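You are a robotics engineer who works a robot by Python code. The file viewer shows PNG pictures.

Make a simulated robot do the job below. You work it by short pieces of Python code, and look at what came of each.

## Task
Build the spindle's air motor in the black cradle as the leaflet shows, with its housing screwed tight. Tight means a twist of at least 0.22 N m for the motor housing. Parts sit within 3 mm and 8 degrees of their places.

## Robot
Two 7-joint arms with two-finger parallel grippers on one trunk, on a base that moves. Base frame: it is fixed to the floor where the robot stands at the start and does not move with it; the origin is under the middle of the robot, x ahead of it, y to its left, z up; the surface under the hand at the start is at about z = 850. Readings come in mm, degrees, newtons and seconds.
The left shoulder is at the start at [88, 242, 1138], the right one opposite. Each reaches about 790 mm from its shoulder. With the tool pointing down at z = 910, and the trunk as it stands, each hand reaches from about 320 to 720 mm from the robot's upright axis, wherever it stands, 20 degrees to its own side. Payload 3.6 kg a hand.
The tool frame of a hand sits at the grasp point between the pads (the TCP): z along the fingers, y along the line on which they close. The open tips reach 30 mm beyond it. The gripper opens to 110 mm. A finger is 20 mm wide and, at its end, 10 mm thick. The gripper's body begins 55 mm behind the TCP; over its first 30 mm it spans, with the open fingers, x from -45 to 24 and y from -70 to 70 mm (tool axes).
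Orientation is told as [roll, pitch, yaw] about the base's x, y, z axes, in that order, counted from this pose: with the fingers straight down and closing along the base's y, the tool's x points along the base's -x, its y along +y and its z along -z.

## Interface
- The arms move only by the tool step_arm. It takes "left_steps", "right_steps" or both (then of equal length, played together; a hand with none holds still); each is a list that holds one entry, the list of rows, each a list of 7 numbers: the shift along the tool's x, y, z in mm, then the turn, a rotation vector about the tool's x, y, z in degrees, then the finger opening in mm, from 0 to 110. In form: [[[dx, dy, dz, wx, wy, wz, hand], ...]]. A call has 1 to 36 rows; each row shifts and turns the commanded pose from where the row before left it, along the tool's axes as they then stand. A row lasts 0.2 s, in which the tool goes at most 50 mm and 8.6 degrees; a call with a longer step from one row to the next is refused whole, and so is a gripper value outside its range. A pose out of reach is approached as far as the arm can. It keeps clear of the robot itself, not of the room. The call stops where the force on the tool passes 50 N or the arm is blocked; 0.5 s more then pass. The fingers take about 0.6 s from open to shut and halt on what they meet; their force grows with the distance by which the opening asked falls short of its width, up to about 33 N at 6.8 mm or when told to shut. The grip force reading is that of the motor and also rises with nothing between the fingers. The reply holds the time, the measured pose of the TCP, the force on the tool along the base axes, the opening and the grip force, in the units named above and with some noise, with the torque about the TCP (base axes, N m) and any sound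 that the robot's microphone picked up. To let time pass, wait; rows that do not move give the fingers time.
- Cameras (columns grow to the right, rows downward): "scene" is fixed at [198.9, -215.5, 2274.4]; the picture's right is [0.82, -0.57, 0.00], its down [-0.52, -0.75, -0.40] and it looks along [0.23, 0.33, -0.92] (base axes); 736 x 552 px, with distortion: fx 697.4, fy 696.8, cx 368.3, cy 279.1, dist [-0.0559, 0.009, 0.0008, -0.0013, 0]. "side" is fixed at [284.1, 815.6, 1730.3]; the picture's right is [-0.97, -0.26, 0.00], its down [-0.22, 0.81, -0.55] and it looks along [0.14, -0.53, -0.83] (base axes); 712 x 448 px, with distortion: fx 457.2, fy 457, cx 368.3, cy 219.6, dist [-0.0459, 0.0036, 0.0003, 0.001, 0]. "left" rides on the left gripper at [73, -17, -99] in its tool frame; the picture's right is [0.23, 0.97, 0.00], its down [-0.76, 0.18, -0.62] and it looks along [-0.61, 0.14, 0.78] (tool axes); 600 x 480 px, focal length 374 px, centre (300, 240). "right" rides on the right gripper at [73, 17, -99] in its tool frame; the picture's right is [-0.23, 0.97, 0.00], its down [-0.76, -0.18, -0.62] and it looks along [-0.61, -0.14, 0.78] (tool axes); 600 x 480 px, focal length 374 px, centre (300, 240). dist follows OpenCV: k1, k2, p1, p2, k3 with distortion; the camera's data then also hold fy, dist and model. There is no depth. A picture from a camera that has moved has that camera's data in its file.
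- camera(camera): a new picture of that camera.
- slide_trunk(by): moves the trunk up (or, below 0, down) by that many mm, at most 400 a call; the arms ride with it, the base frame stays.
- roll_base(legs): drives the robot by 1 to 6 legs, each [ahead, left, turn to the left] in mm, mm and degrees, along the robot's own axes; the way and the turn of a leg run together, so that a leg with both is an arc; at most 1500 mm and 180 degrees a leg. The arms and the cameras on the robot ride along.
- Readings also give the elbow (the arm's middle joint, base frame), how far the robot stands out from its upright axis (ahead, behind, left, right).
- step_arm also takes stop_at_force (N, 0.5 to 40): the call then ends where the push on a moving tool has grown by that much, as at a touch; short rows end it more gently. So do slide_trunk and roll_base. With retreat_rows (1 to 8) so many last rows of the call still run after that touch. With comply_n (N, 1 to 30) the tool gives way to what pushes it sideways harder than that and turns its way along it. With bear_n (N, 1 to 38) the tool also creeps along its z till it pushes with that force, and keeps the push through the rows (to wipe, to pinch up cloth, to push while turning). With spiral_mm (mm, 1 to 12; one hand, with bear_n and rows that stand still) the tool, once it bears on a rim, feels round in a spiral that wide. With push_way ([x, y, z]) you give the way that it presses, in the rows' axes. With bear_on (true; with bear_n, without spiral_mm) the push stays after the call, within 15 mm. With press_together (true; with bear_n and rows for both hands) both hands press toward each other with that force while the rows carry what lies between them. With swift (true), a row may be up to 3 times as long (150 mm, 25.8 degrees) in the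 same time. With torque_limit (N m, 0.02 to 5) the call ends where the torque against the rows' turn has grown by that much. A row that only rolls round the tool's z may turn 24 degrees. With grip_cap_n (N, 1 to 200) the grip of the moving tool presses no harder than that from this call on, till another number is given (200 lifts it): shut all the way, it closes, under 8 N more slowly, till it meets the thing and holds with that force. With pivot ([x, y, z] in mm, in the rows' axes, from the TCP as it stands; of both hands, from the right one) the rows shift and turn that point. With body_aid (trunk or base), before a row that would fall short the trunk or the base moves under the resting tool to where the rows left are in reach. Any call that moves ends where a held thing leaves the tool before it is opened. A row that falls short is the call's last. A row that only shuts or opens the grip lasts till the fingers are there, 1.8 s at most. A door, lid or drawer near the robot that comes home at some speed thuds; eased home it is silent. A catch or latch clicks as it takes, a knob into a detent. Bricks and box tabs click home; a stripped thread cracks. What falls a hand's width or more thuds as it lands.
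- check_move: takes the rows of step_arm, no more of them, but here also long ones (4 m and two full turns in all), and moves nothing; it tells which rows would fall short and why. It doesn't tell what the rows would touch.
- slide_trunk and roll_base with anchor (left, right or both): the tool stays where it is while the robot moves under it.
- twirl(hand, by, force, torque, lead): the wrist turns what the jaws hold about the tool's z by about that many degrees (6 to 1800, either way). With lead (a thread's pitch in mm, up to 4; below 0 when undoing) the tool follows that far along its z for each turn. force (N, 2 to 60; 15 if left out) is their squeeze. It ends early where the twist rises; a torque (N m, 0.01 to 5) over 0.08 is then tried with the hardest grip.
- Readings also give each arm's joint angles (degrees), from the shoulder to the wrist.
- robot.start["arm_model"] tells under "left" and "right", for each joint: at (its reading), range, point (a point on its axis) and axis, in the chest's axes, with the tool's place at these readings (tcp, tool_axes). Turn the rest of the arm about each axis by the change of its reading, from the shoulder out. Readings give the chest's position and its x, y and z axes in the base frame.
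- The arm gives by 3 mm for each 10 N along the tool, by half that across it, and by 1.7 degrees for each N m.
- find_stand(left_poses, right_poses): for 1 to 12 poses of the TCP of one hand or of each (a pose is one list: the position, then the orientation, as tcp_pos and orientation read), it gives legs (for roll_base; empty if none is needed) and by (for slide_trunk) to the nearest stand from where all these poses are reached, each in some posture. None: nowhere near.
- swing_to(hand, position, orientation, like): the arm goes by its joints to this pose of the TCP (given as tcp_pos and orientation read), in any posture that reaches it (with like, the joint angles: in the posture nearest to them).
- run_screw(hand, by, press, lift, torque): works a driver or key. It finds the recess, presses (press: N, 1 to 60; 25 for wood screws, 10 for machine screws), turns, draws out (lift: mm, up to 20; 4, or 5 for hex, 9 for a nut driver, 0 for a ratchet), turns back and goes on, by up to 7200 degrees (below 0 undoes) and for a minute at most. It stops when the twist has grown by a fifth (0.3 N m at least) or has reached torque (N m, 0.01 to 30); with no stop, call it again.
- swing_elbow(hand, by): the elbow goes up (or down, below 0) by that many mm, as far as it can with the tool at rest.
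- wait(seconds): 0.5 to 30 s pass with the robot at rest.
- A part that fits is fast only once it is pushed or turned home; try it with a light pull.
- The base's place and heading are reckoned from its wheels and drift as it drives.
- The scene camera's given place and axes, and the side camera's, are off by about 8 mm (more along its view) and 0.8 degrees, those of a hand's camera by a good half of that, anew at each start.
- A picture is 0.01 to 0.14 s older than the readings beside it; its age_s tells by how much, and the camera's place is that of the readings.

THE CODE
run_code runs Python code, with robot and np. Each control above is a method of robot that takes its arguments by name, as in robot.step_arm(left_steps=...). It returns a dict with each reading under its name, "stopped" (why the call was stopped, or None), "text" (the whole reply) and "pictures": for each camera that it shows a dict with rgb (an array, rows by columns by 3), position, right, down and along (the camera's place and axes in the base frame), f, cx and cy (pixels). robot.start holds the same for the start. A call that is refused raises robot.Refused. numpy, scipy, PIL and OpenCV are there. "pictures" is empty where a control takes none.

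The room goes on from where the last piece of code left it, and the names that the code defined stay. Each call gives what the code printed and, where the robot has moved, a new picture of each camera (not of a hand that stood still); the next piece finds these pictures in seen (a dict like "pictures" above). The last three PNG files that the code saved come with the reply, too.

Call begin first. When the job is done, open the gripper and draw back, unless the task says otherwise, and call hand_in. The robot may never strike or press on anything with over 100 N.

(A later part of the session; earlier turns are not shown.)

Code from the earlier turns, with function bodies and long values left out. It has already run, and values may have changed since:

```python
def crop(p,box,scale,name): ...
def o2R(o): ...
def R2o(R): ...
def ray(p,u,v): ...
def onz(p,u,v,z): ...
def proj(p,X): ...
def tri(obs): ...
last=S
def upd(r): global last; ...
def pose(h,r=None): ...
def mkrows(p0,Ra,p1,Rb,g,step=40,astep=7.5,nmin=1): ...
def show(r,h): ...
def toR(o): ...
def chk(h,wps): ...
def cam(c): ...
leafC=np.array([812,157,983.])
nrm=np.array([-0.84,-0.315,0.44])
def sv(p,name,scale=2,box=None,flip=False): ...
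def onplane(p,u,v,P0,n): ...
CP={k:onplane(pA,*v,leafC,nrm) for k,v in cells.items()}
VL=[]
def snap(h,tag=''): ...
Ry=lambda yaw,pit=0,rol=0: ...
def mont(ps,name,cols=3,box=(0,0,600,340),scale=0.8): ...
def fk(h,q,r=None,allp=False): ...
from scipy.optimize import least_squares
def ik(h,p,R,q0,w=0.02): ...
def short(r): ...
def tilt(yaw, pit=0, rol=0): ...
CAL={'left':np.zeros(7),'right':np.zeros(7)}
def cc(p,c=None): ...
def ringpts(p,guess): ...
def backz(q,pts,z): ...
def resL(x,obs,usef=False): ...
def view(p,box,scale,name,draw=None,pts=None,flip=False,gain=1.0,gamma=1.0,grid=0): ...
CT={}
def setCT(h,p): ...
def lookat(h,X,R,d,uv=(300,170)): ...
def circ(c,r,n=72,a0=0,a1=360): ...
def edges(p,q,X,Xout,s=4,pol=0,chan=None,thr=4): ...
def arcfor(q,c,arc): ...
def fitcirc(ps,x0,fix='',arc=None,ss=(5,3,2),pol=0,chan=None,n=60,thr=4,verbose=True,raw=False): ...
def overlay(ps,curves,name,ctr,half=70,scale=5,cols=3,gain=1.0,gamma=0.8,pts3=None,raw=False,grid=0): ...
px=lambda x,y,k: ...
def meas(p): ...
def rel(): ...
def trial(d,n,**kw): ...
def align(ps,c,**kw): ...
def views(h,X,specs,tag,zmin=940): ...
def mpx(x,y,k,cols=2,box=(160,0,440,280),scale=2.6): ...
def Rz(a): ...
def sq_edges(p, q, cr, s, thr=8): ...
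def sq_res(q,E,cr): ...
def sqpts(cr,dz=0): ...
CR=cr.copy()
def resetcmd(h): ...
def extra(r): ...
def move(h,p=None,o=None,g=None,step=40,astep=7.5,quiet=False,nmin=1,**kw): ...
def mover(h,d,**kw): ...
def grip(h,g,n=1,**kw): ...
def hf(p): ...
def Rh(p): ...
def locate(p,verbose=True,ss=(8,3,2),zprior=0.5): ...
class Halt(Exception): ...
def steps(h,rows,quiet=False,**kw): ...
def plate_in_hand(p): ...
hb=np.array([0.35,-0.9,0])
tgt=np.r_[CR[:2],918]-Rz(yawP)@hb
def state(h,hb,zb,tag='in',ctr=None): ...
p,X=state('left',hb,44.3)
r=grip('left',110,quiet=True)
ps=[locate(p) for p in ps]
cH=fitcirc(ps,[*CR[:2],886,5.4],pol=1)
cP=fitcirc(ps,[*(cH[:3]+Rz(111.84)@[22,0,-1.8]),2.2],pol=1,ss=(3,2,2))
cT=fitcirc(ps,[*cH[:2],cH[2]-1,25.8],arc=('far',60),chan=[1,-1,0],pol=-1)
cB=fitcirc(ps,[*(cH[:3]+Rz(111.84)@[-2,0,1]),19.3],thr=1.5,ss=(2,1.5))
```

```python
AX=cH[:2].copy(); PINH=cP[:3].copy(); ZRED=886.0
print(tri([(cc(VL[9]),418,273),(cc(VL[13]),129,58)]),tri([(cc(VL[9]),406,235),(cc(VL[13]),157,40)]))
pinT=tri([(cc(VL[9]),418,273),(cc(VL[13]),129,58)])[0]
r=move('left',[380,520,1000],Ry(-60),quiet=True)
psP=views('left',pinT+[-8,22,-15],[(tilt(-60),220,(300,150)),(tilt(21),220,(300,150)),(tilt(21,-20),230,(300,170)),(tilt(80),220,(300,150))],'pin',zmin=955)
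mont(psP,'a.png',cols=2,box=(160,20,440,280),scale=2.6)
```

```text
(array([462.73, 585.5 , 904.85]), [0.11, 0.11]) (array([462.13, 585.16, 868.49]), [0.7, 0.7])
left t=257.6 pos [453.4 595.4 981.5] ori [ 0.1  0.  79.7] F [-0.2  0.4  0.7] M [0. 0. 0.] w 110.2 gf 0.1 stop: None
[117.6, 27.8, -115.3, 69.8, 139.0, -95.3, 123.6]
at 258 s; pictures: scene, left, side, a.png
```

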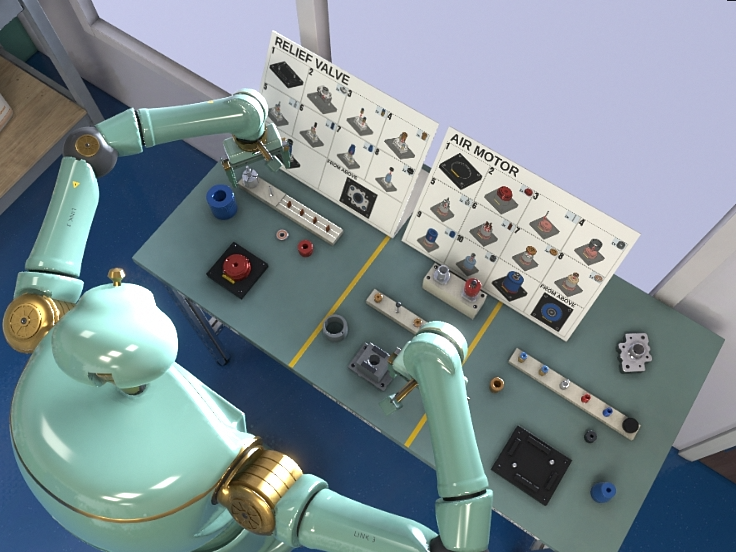

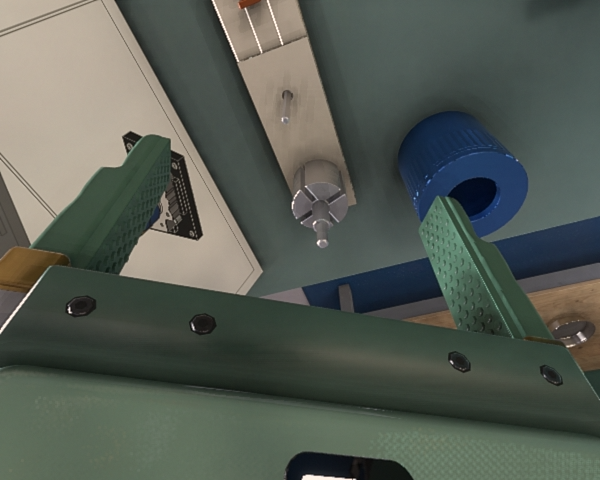

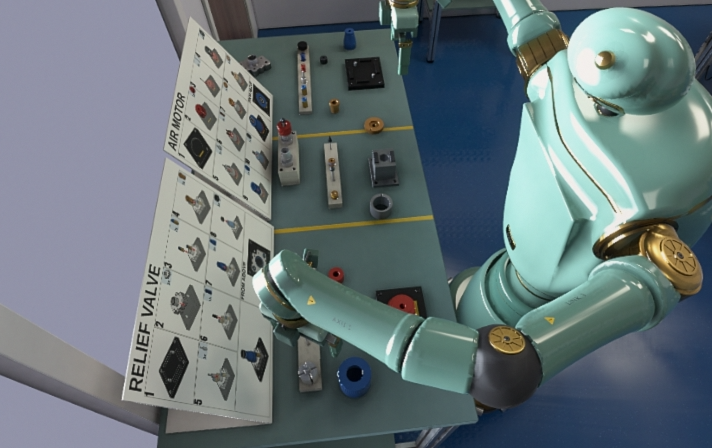

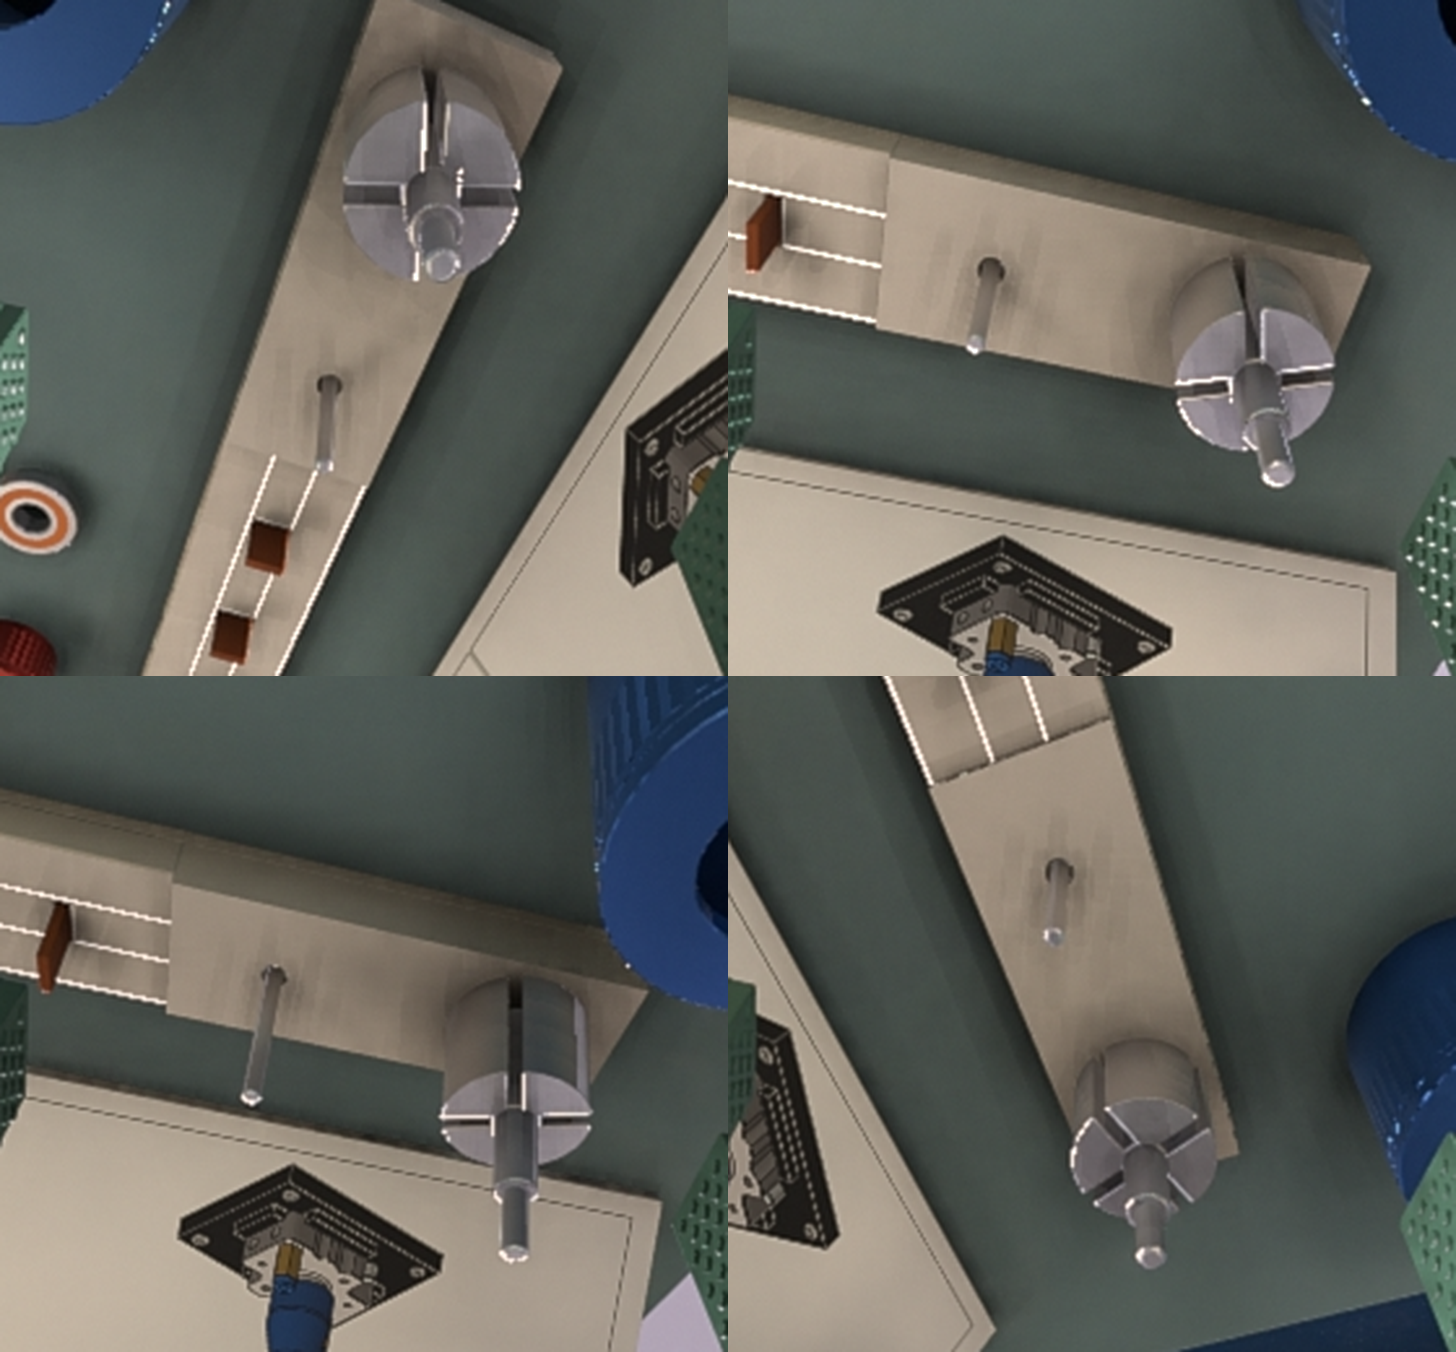

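```python
Q=[cc(p) for p in psP]
m=lambda x,y,k: mpx(x,y,k,box=(160,20,440,280))
pinT=tri([(Q[0],*m(324,464,0)),(Q[1],*m(975,343,1)),(Q[2],*m(252,1096,2)),(Q[3],*m(1053,936,3))]); print('pin top',pinT)
pinB=tri([(Q[0],*m(329,385,0)),(Q[1],*m(991,270,1)),(Q[2],*m(274,975,2)),(Q[3],*m(1059,871,3))]); print('pin base',pinB)
rotT=tri([(Q[0],*m(443,264,0)),(Q[1],*m(1279,472,1)),(Q[2],*m(514,1252,2)),(Q[3],*m(1151,1256,3))]); print('rotor top',rotT)
rotS=tri([(Q[0],*m(436,228,0)),(Q[1],*m(1268,430,1)),(Q[2],*m(516,1190,2)),(Q[3],*m(1148,1215,3))]); print('rotor shoulder',rotS)
rotB=tri([(Q[0],*m(432,193,0)),(Q[1],*m(1255,380,1)),(Q[2],*m(516,1120,2)),(Q[3],*m(1144,1160,3))]); print('rotor body top',rotB)
cRB=fitcirc(psP,[*rotB[0],16.5],ss=(4,3,2))
print('pin dia',19/2.6*np.linalg.norm(pinT[0]-Q[2]['position'])/374,'shaft',45/2.6*np.linalg.norm(rotS[0]-Q[2]['position'])/374, 'stub',30/2.6*np.linalg.norm(rotT[0]-Q[2]['position'])/374,'slot',14/2.6*np.linalg.norm(rotB[0]-Q[2]['position'])/374)
overlay(psP,[circ(cRB,cRB[3]),circ([*cRB[:2],868],cRB[3]),circ(rotS[0],5),circ(rotT[0],3.2)],'a.png',cRB,half=60,scale=6,cols=2)
```

```text
pin top (array([462.38, 582.81, 905.66]), [0.85, 1.6, 0.19, 1.27])
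pin base (array([462.23, 582.82, 868.63]), [1.37, 1.97, 0.06, 1.55])
rotor top (array([439.77, 638.6 , 933.26]), [0.58, 1.57, 0.37, 1.18])
rotor shoulder (array([439.5 , 638.92, 917.82]), [0.59, 1.34, 0.3, 0.64])
rotor body top (array([439.65, 638.8 , 897.6 ]), [1.0, 1.6, 0.22, 1.24])
circle [440.05 638.83 898.38  17.35] n [39, 29, 50, 35] mad 0.32
pin dia 4.22336339202146 shaft 10.038566056452746 stub 6.431078170185287 slot 3.2986828226772063
at 258 s; pictures: a.png
```

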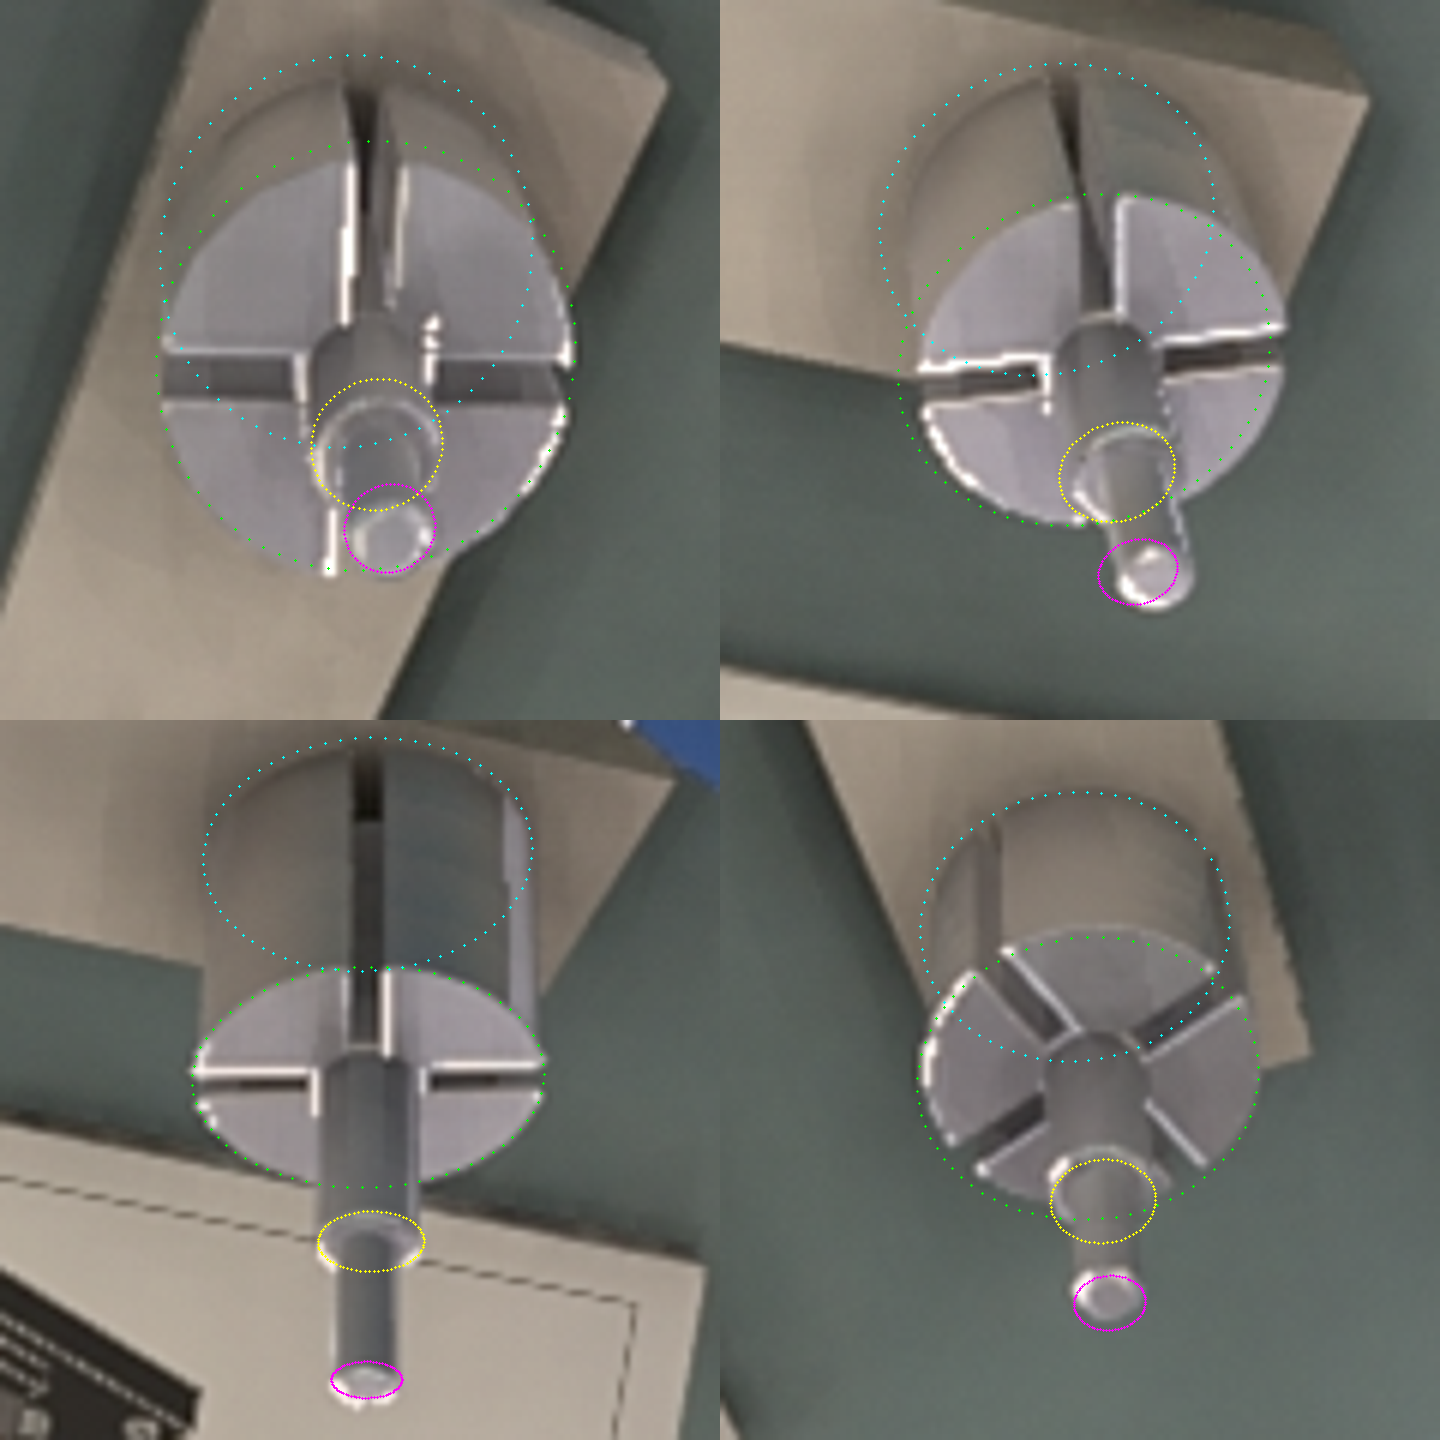

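```python
r=move('left',[380,600,1030],Ry(21),quiet=True)
resetcmd('right')
for k,pit,yaw,d in [(5,-28,30,235),(6,-28,30,240),(7,-28,25,245)]:
    R4=o2R([0,pit,yaw])
    t=lookat('right',CP[k],R4,d,(305,170)); print(k,pit,yaw,d,t,(t-leafC)@nrm, [ (t+R4@[0,s*60,30]).round(0) for s in (1,-1)])
    chk('right',[([560,150,1100],[0,-20,25]),(t,R4)]);
```

```text
5 -28 30 235 [ 669.84  270.95 1039.15] 108.228798221263 [array([ 652.,  330., 1013.]), array([ 712.,  226., 1013.])]
every row is in reach
6 -28 30 240 [ 705.11  172.99 1047.59] 113.17101724651779 [array([ 687.,  232., 1021.]), array([ 747.,  128., 1021.])]
every row is in reach
7 -28 25 245 [ 733.46   81.95 1048.75] 118.5438990956843 [array([ 721.,  142., 1022.]), array([ 772.,   34., 1022.])]
every row is in reach
at 260 s; pictures: scene, left, side
```

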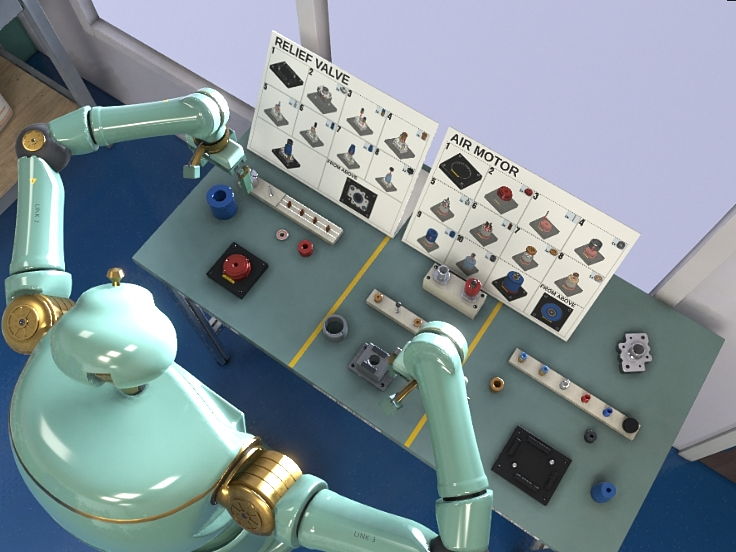

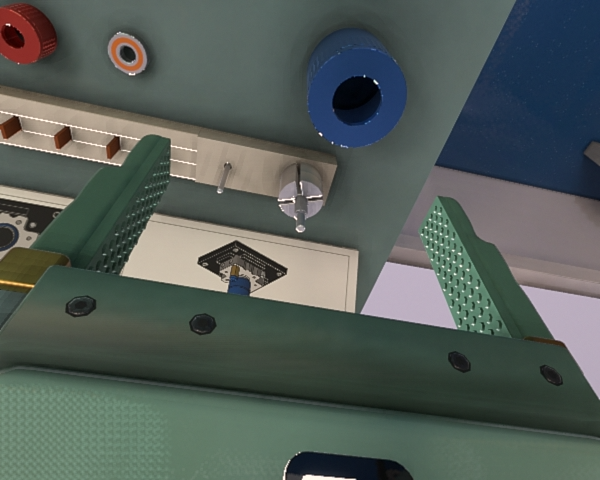

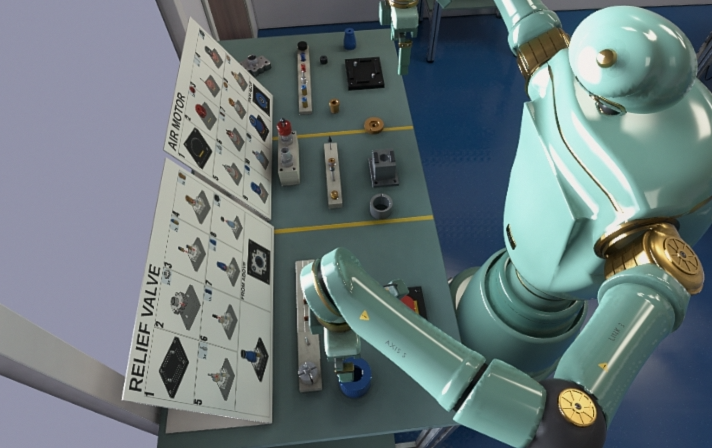

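```python
r=move('right',[560,150,1100],[0,-20,25],quiet=True)
LP=[]
for k,pit,yaw,d in [(5,-28,30,212),(6,-28,30,215),(7,-28,25,222)]:
    R4=o2R([0,pit,yaw])
    t=lookat('right',CP[k],R4,d,(305,170)); print(t)
    r=move('right',t,R4,quiet=True,step=25)
    LP.append(snap('right','leaf'))
ims=[view(p,(215,60,395,250),4.6,None,flip=True) for p in LP]
for im,n in zip(ims,'abc'): im.save(n+'.png')
```

```text
[ 687.28  278.58 1026.25]
[ 724.08  181.28 1033.57]
[ 751.51   88.04 1035.85]
at 268 s; pictures: scene, right, side, a.png, b.png, c.png
```

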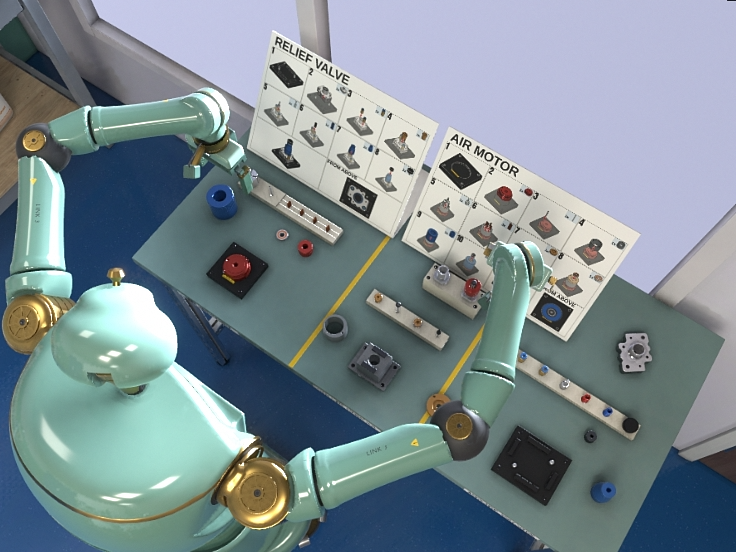

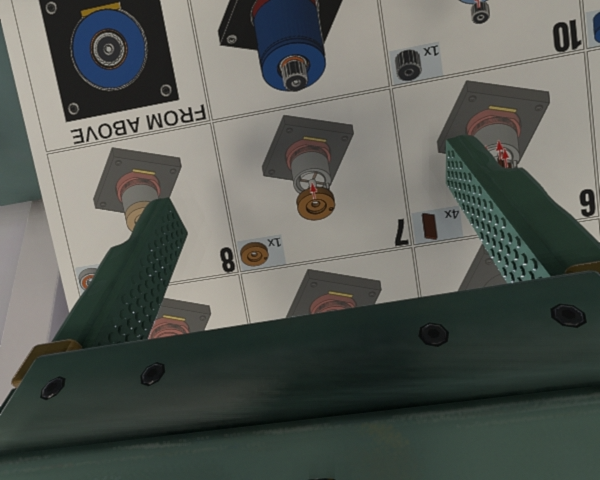

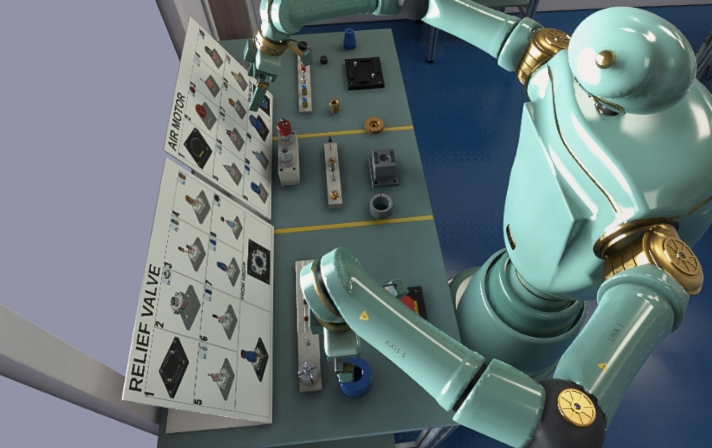

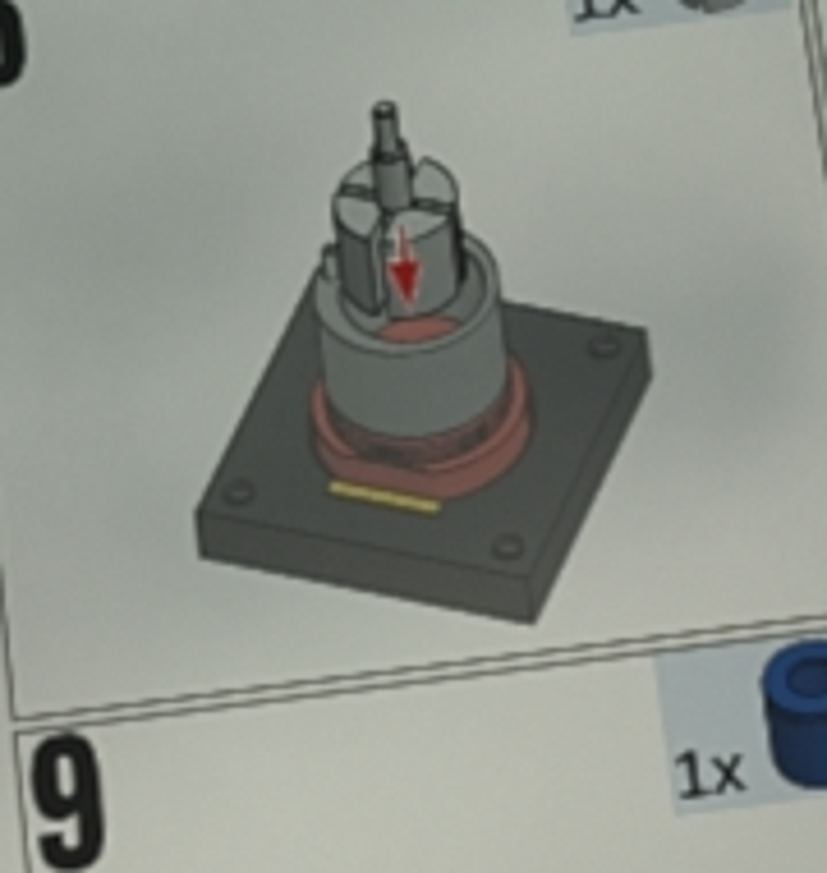

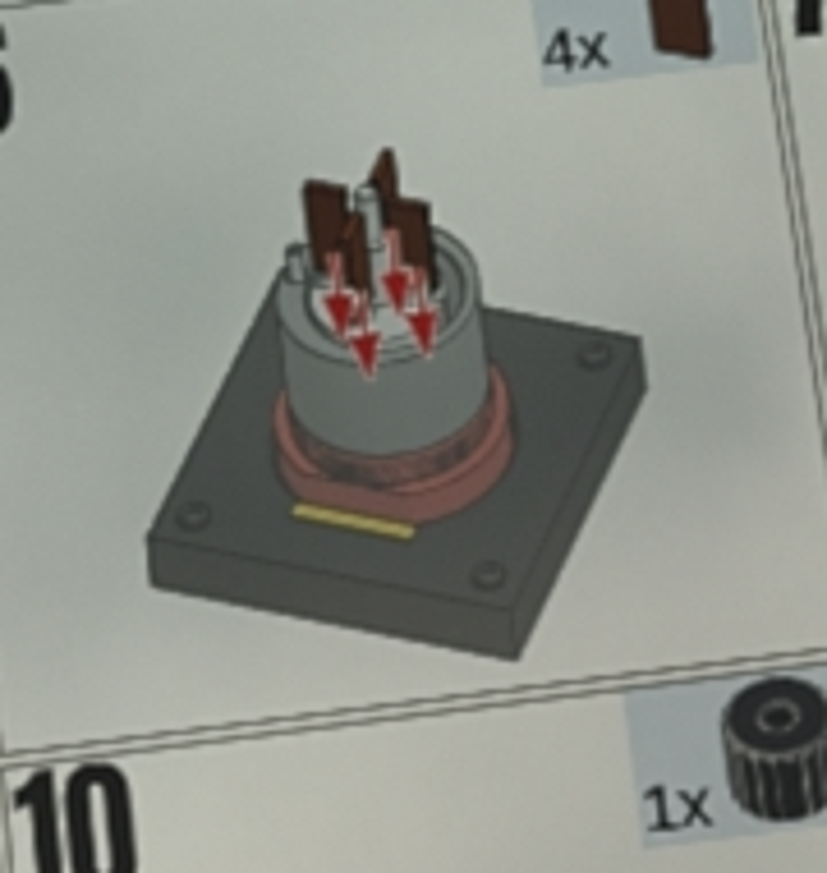

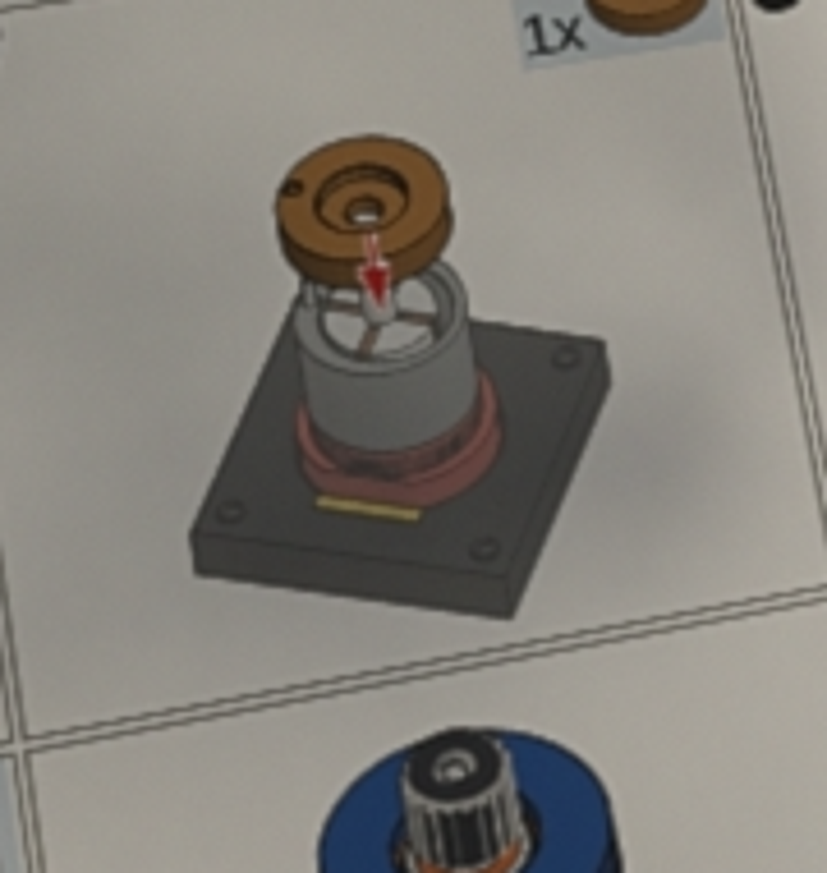

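```python
r=move('right',[600,40,1080],[0,-10,21],quiet=True)
FP0=np.array([497,-22,862.])
r=move('right',[500,-20,1020],Ry(21),quiet=True)
psF=views('right',FP0,[(tilt(-30),215,(300,150)),(tilt(21),215,(300,150)),(tilt(21,-28),250,(300,120)),(tilt(21,18),235,(300,220)),(tilt(21,0,22),265,(300,70)),(tilt(21,0,-22),265,(300,70)),(tilt(21),290,(130,80)),(tilt(21),290,(470,80)),(tilt(85),215,(300,150)),(tilt(150),215,(300,150)),(tilt(200),215,(300,150))],'fp',zmin=950)
mont(psF,'a.png',cols=3)
```

```text
right t=276.1 pos [437.9 -40.  968.9] ori [  0.1 -21.4  21.1] F [-0.3  0.  -0.3] M [ 0.04  0.01 -0.01] w 110.0 gf 0.0 stop: None
   >> right hand out of reach, approached as far as the arm can: row 4 (row 4: joint 4 at its end (1 is at the shoulder); short by 15.0 mm and 7.0 degrees)
right t=276.1 pos [437.9 -40.  968.9] ori [  0.1 -21.4  21.1] F [-0.3  0.  -0.3] M [ 0.04  0.01 -0.01] w 110.0 gf 0.0 stop: None
   >> right hand out of reach, approached as far as the arm can: row 4 (row 4: joint 4 at its end (1 is at the shoulder); short by 15.0 mm and 7.0 degrees)
right t=295.3 pos [515.4 -18.9 957.1] ori [  -0.1   -0.2 -160.1] F [-0.2 -0.1 -0.3] M [ 0.05  0.01 -0.01] w 110.0 gf 0.0 stop: None
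[98.2, 74.6, -86.6, 112.8, 126.2, -111.4, -103.9]
at 295 s; pictures: scene, right, side, a.png
```

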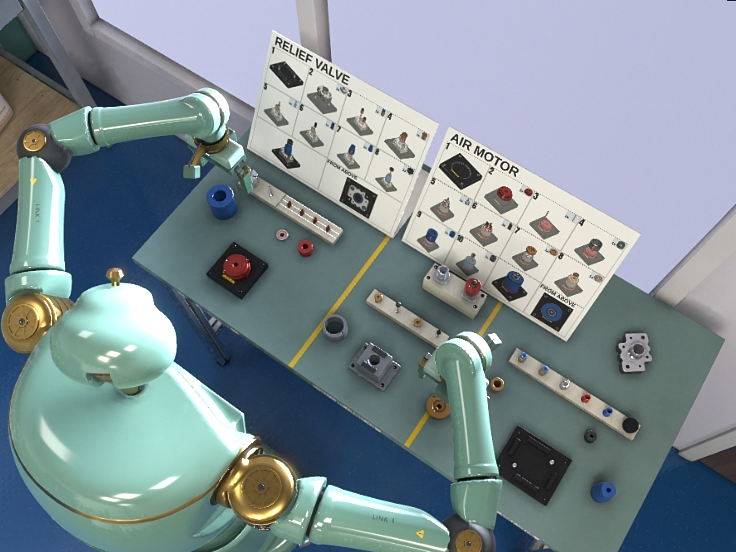

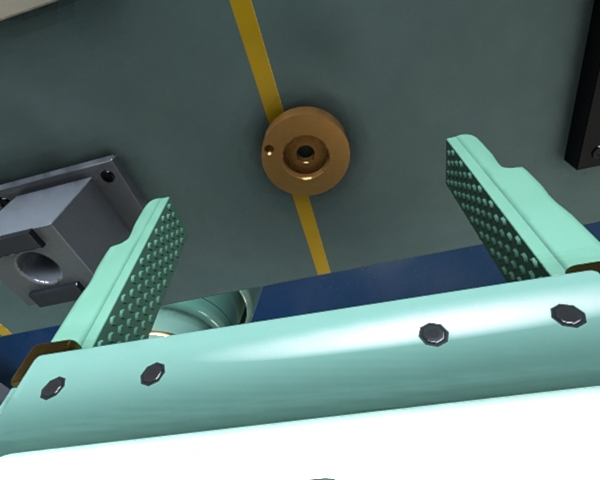

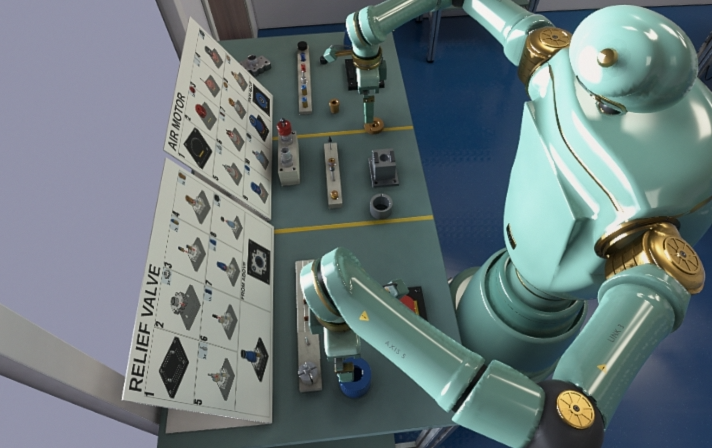

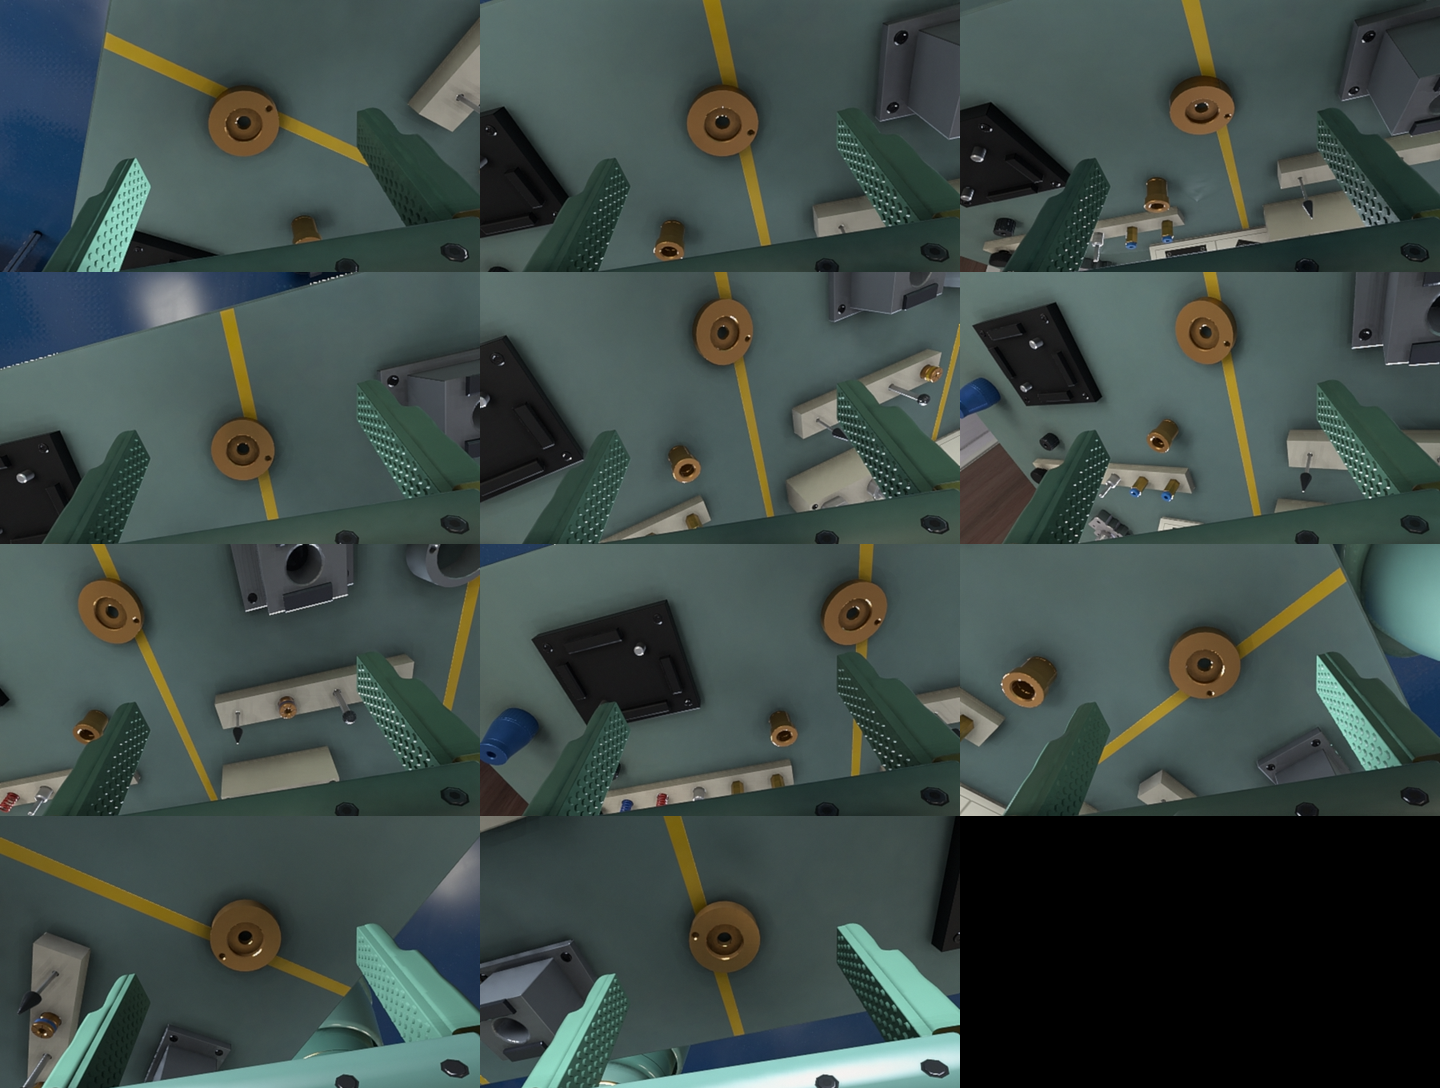

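```python
obsR=[]
for p in psF:
    c=fitcirc([p],[497,-22,863,24.5],fix='z',arc=('far',85),chan=[1,0,-1],pol=-1,ss=(12,6,3,2),verbose=False,thr=10)
    obsR.append((p,fitcirc.E[0])); print(c,len(fitcirc.E[0]))
def calfit(obs,x0):
    n=len(obs)
    def f(x):
        out=[]
        for i,(p,pts) in enumerate(obs):
            q=cc(p,np.r_[x[:6],0]); q['position']=q['position']+x[10+3*i:13+3*i]
            X=backz(q,pts,x[8]); out.append((np.hypot(X[:,0]-x[6],X[:,1]-x[7])-x[9])/0.15/np.sqrt(len(pts)/8))
        return np.concatenate(out+[x[:3]/np.array([4,4,8]),x[3:6]/0.5,x[10:]/0.7])
    s=least_squares(f,np.r_[np.zeros(6),x0,np.zeros(3*n)],loss='soft_l1',f_scale=2)
    cov=np.linalg.inv(s.jac.T@s.jac); print(s.x[:10],'sd',np.sqrt(np.diag(cov))[:10]); print(s.x[10:].reshape(-1,3).T)
    return s.x
xR=calfit(obsR,[497,-22,863,24.5])
CAL['right']=np.r_[xR[:6],0]; setCT('right',psF[1]); print(CT['right'][0])
p=psF[1];q=cc(p)
tips=[p['tcp']+p['R']@np.array([x,y,30]) for x in (10,-10) for y in (56.5,-56.5)]
view(p,(100,80,500,280),3.5,'a.png',pts=list(proj(q,tips)),grid=20);
```

```text
[498.61 -23.   863.    24.98] 60
[498.94 -20.35 863.    25.14] 52
[497.76 -20.54 863.    25.23] 52
[496.92 -21.05 863.    25.17] 51
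[500.48 -21.54 863.    25.32] 53
[499.41 -19.45 863.    25.08] 58
[499.19 -17.21 863.    25.03] 60
[498.89 -23.19 863.    25.2 ] 52
[495.11 -19.77 863.    24.93] 52
[494.81 -21.99 863.    25.09] 53
[494.37 -24.85 863.    25.02] 51
[ -0.84  -0.04  -5.01   0.43  -0.23   0.09 496.31 -22.52 860.3   25.82] sd [1.13 1.5  1.46 0.34 0.27 0.2  0.32 0.31 1.08 0.13]
[[ 0.18 -0.67  0.35  0.39 -0.48 -0.25  0.19  0.5   0.35 -0.89  0.16]
 [ 0.29 -0.31 -0.26  0.63  0.13 -0.04 -0.38  0.17 -0.37 -0.34  0.54]
 [ 0.09 -0.65  0.1  -0.32 -0.17  0.03  0.57  0.28  0.15 -0.01 -0.08]]
[  76.58   16.62 -103.37]
at 295 s; pictures: a.png
```

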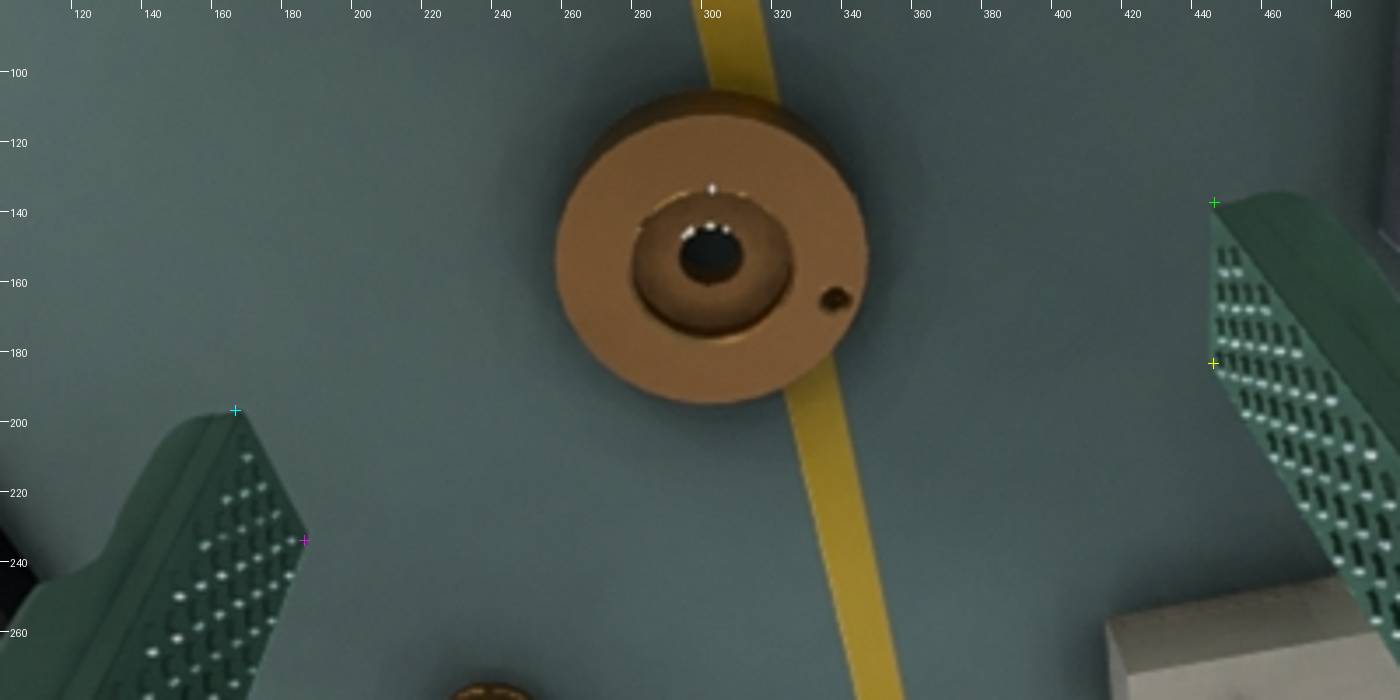

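```python
def Robs(az,el,roll=0):
    z=np.array([np.cos(np.radians(az))*np.cos(np.radians(el)),np.sin(np.radians(az))*np.cos(np.radians(el)),-np.sin(np.radians(el))])
    x=np.array([0,0,1.])-z*z[2]; x/=np.linalg.norm(x); y=np.cross(z,x)
    return np.stack([x,y,z],1)@Rz(roll)
T=np.array([305,467,905.])
print(last['right_joint angles'])
for az,el,roll,d in [(100,15,0,250),(90,15,0,250),(110,15,0,250),(100,25,90,250),(100,25,-90,250),(100,45,180,290),(80,20,0,250)]:
    R_=Robs(az,el,roll); t=lookat('right',T,R_,d,(300,110))
    q,e=ik('right',t,R_,last['right_joint angles'])
    pts=fk('right',q,allp=True)[2]
    camp=t+R_@CT['right'][0]
    print(az,el,roll,'tcp',t.round(0),'cam',camp.round(0),'elev %.0f'%np.degrees(np.arcsin((camp-T)[2]/d)),'q',q.round(0),'e %.2f'%e,'elbow',pts[3].round(0),'wrist',pts[5].round(0))
```

```text
[98.2, 74.6, -86.6, 112.8, 126.2, -111.4, -103.9]
100 15 0 tcp [330. 341. 941.] cam [ 360.  265. 1042.] elev 33 q [  86.   42. -106.  125.  -14.  -10.  -93.] e 0.00 elbow [ 425. -110. 1072.] wrist [362. 160. 990.]
90 15 0 tcp [308. 339. 941.] cam [ 324.  259. 1042.] elev 33 q [  72.   42.  -96.  133.    3.  -32. -105.] e 0.00 elbow [ 406. -115. 1023.] wrist [308. 155. 990.]
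110 15 0 tcp [351. 347. 941.] cam [ 394.  278. 1042.] elev 33 q [ 61.  40. -72. 114. -82.  32. -57.] e 0.00 elbow [ 388. -113.  987.] wrist [414. 175. 990.]
100 25 90 tcp [328. 347. 959.] cam [421. 261. 987.] elev 19 q [ 56.  37. -64. 127.  74. -49. -78.] e 0.00 elbow [ 379. -102.  968.] wrist [ 358.  178. 1039.]
100 25 -90 tcp [324. 349. 964.] cam [ 264.  250. 1023.] elev 28 q [ 120.   28. -133.  128.  -33.  -22. -134.] e 0.00 elbow [ 437.  -36. 1219.] wrist [ 354.  179. 1044.]
100 45 180 tcp [ 322.  337. 1016.] cam [ 328.  209. 1035.] elev 27 q [ 84.  33. -71. 129.  94. -74.  37.] e 0.00 elbow [ 435.  -59. 1072.] wrist [ 345.  204. 1150.]
80 20 0 tcp [286. 344. 952.] cam [ 290.  271. 1060.] elev 38 q [  65.   35.  -89.  140.   17.  -62. -104.] e 0.00 elbow [395. -83. 984.] wrist [ 255.  168. 1017.]
at 295 s; pictures: none, as the robot has not moved
```

```python
Rob=Robs(97,45,180); print(R2o(Rob))
tob=lookat('right',T,Rob,285,(300,115)); print(tob)
chk('right',[([500,20,1060],Ry(97)),([400,220,1060],tilt(97,-25)),(tob,Rob)])
r=move('right',[500,20,1060],Ry(150),quiet=True)
r=move('right',[400,220,1060],tilt(97,-25),quiet=True)
r=move('right',tob,Rob,step=25); print(last['right_joint angles'],last['right_elbow'])
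p=locate(snap('right','obs'),ss=(10,4,2))
overlay([p],[sqpts(CR),circ(PINH,2.2),circ([*AX,887.4],5.3),circ([*AX,886.5],25.8)],'a.png',np.r_[AX,890],half=100,scale=6,grid=20)
```

```text
[  0. -45.  97.]
[ 314.49  339.06 1010.48]
every row is in reach
right t=301.4 pos [ 314.   340.2 1010.9] ori [  0.2 -44.9  96.8] F [-0.8  0.5 -0.1] M [ 0.    0.   -0.01] w 110.0 gf 0.0 stop: None
[101.6, 33.9, -90.0, 131.2, 85.8, -57.3, 45.1] [445.1, -61.8, 1146.6]
locate off [ 0.07 -0.63  2.95] inliers [(0, 40), (1, 17), (2, 1), (3, 22)]
at 302 s; pictures: scene, right, side, a.png
```

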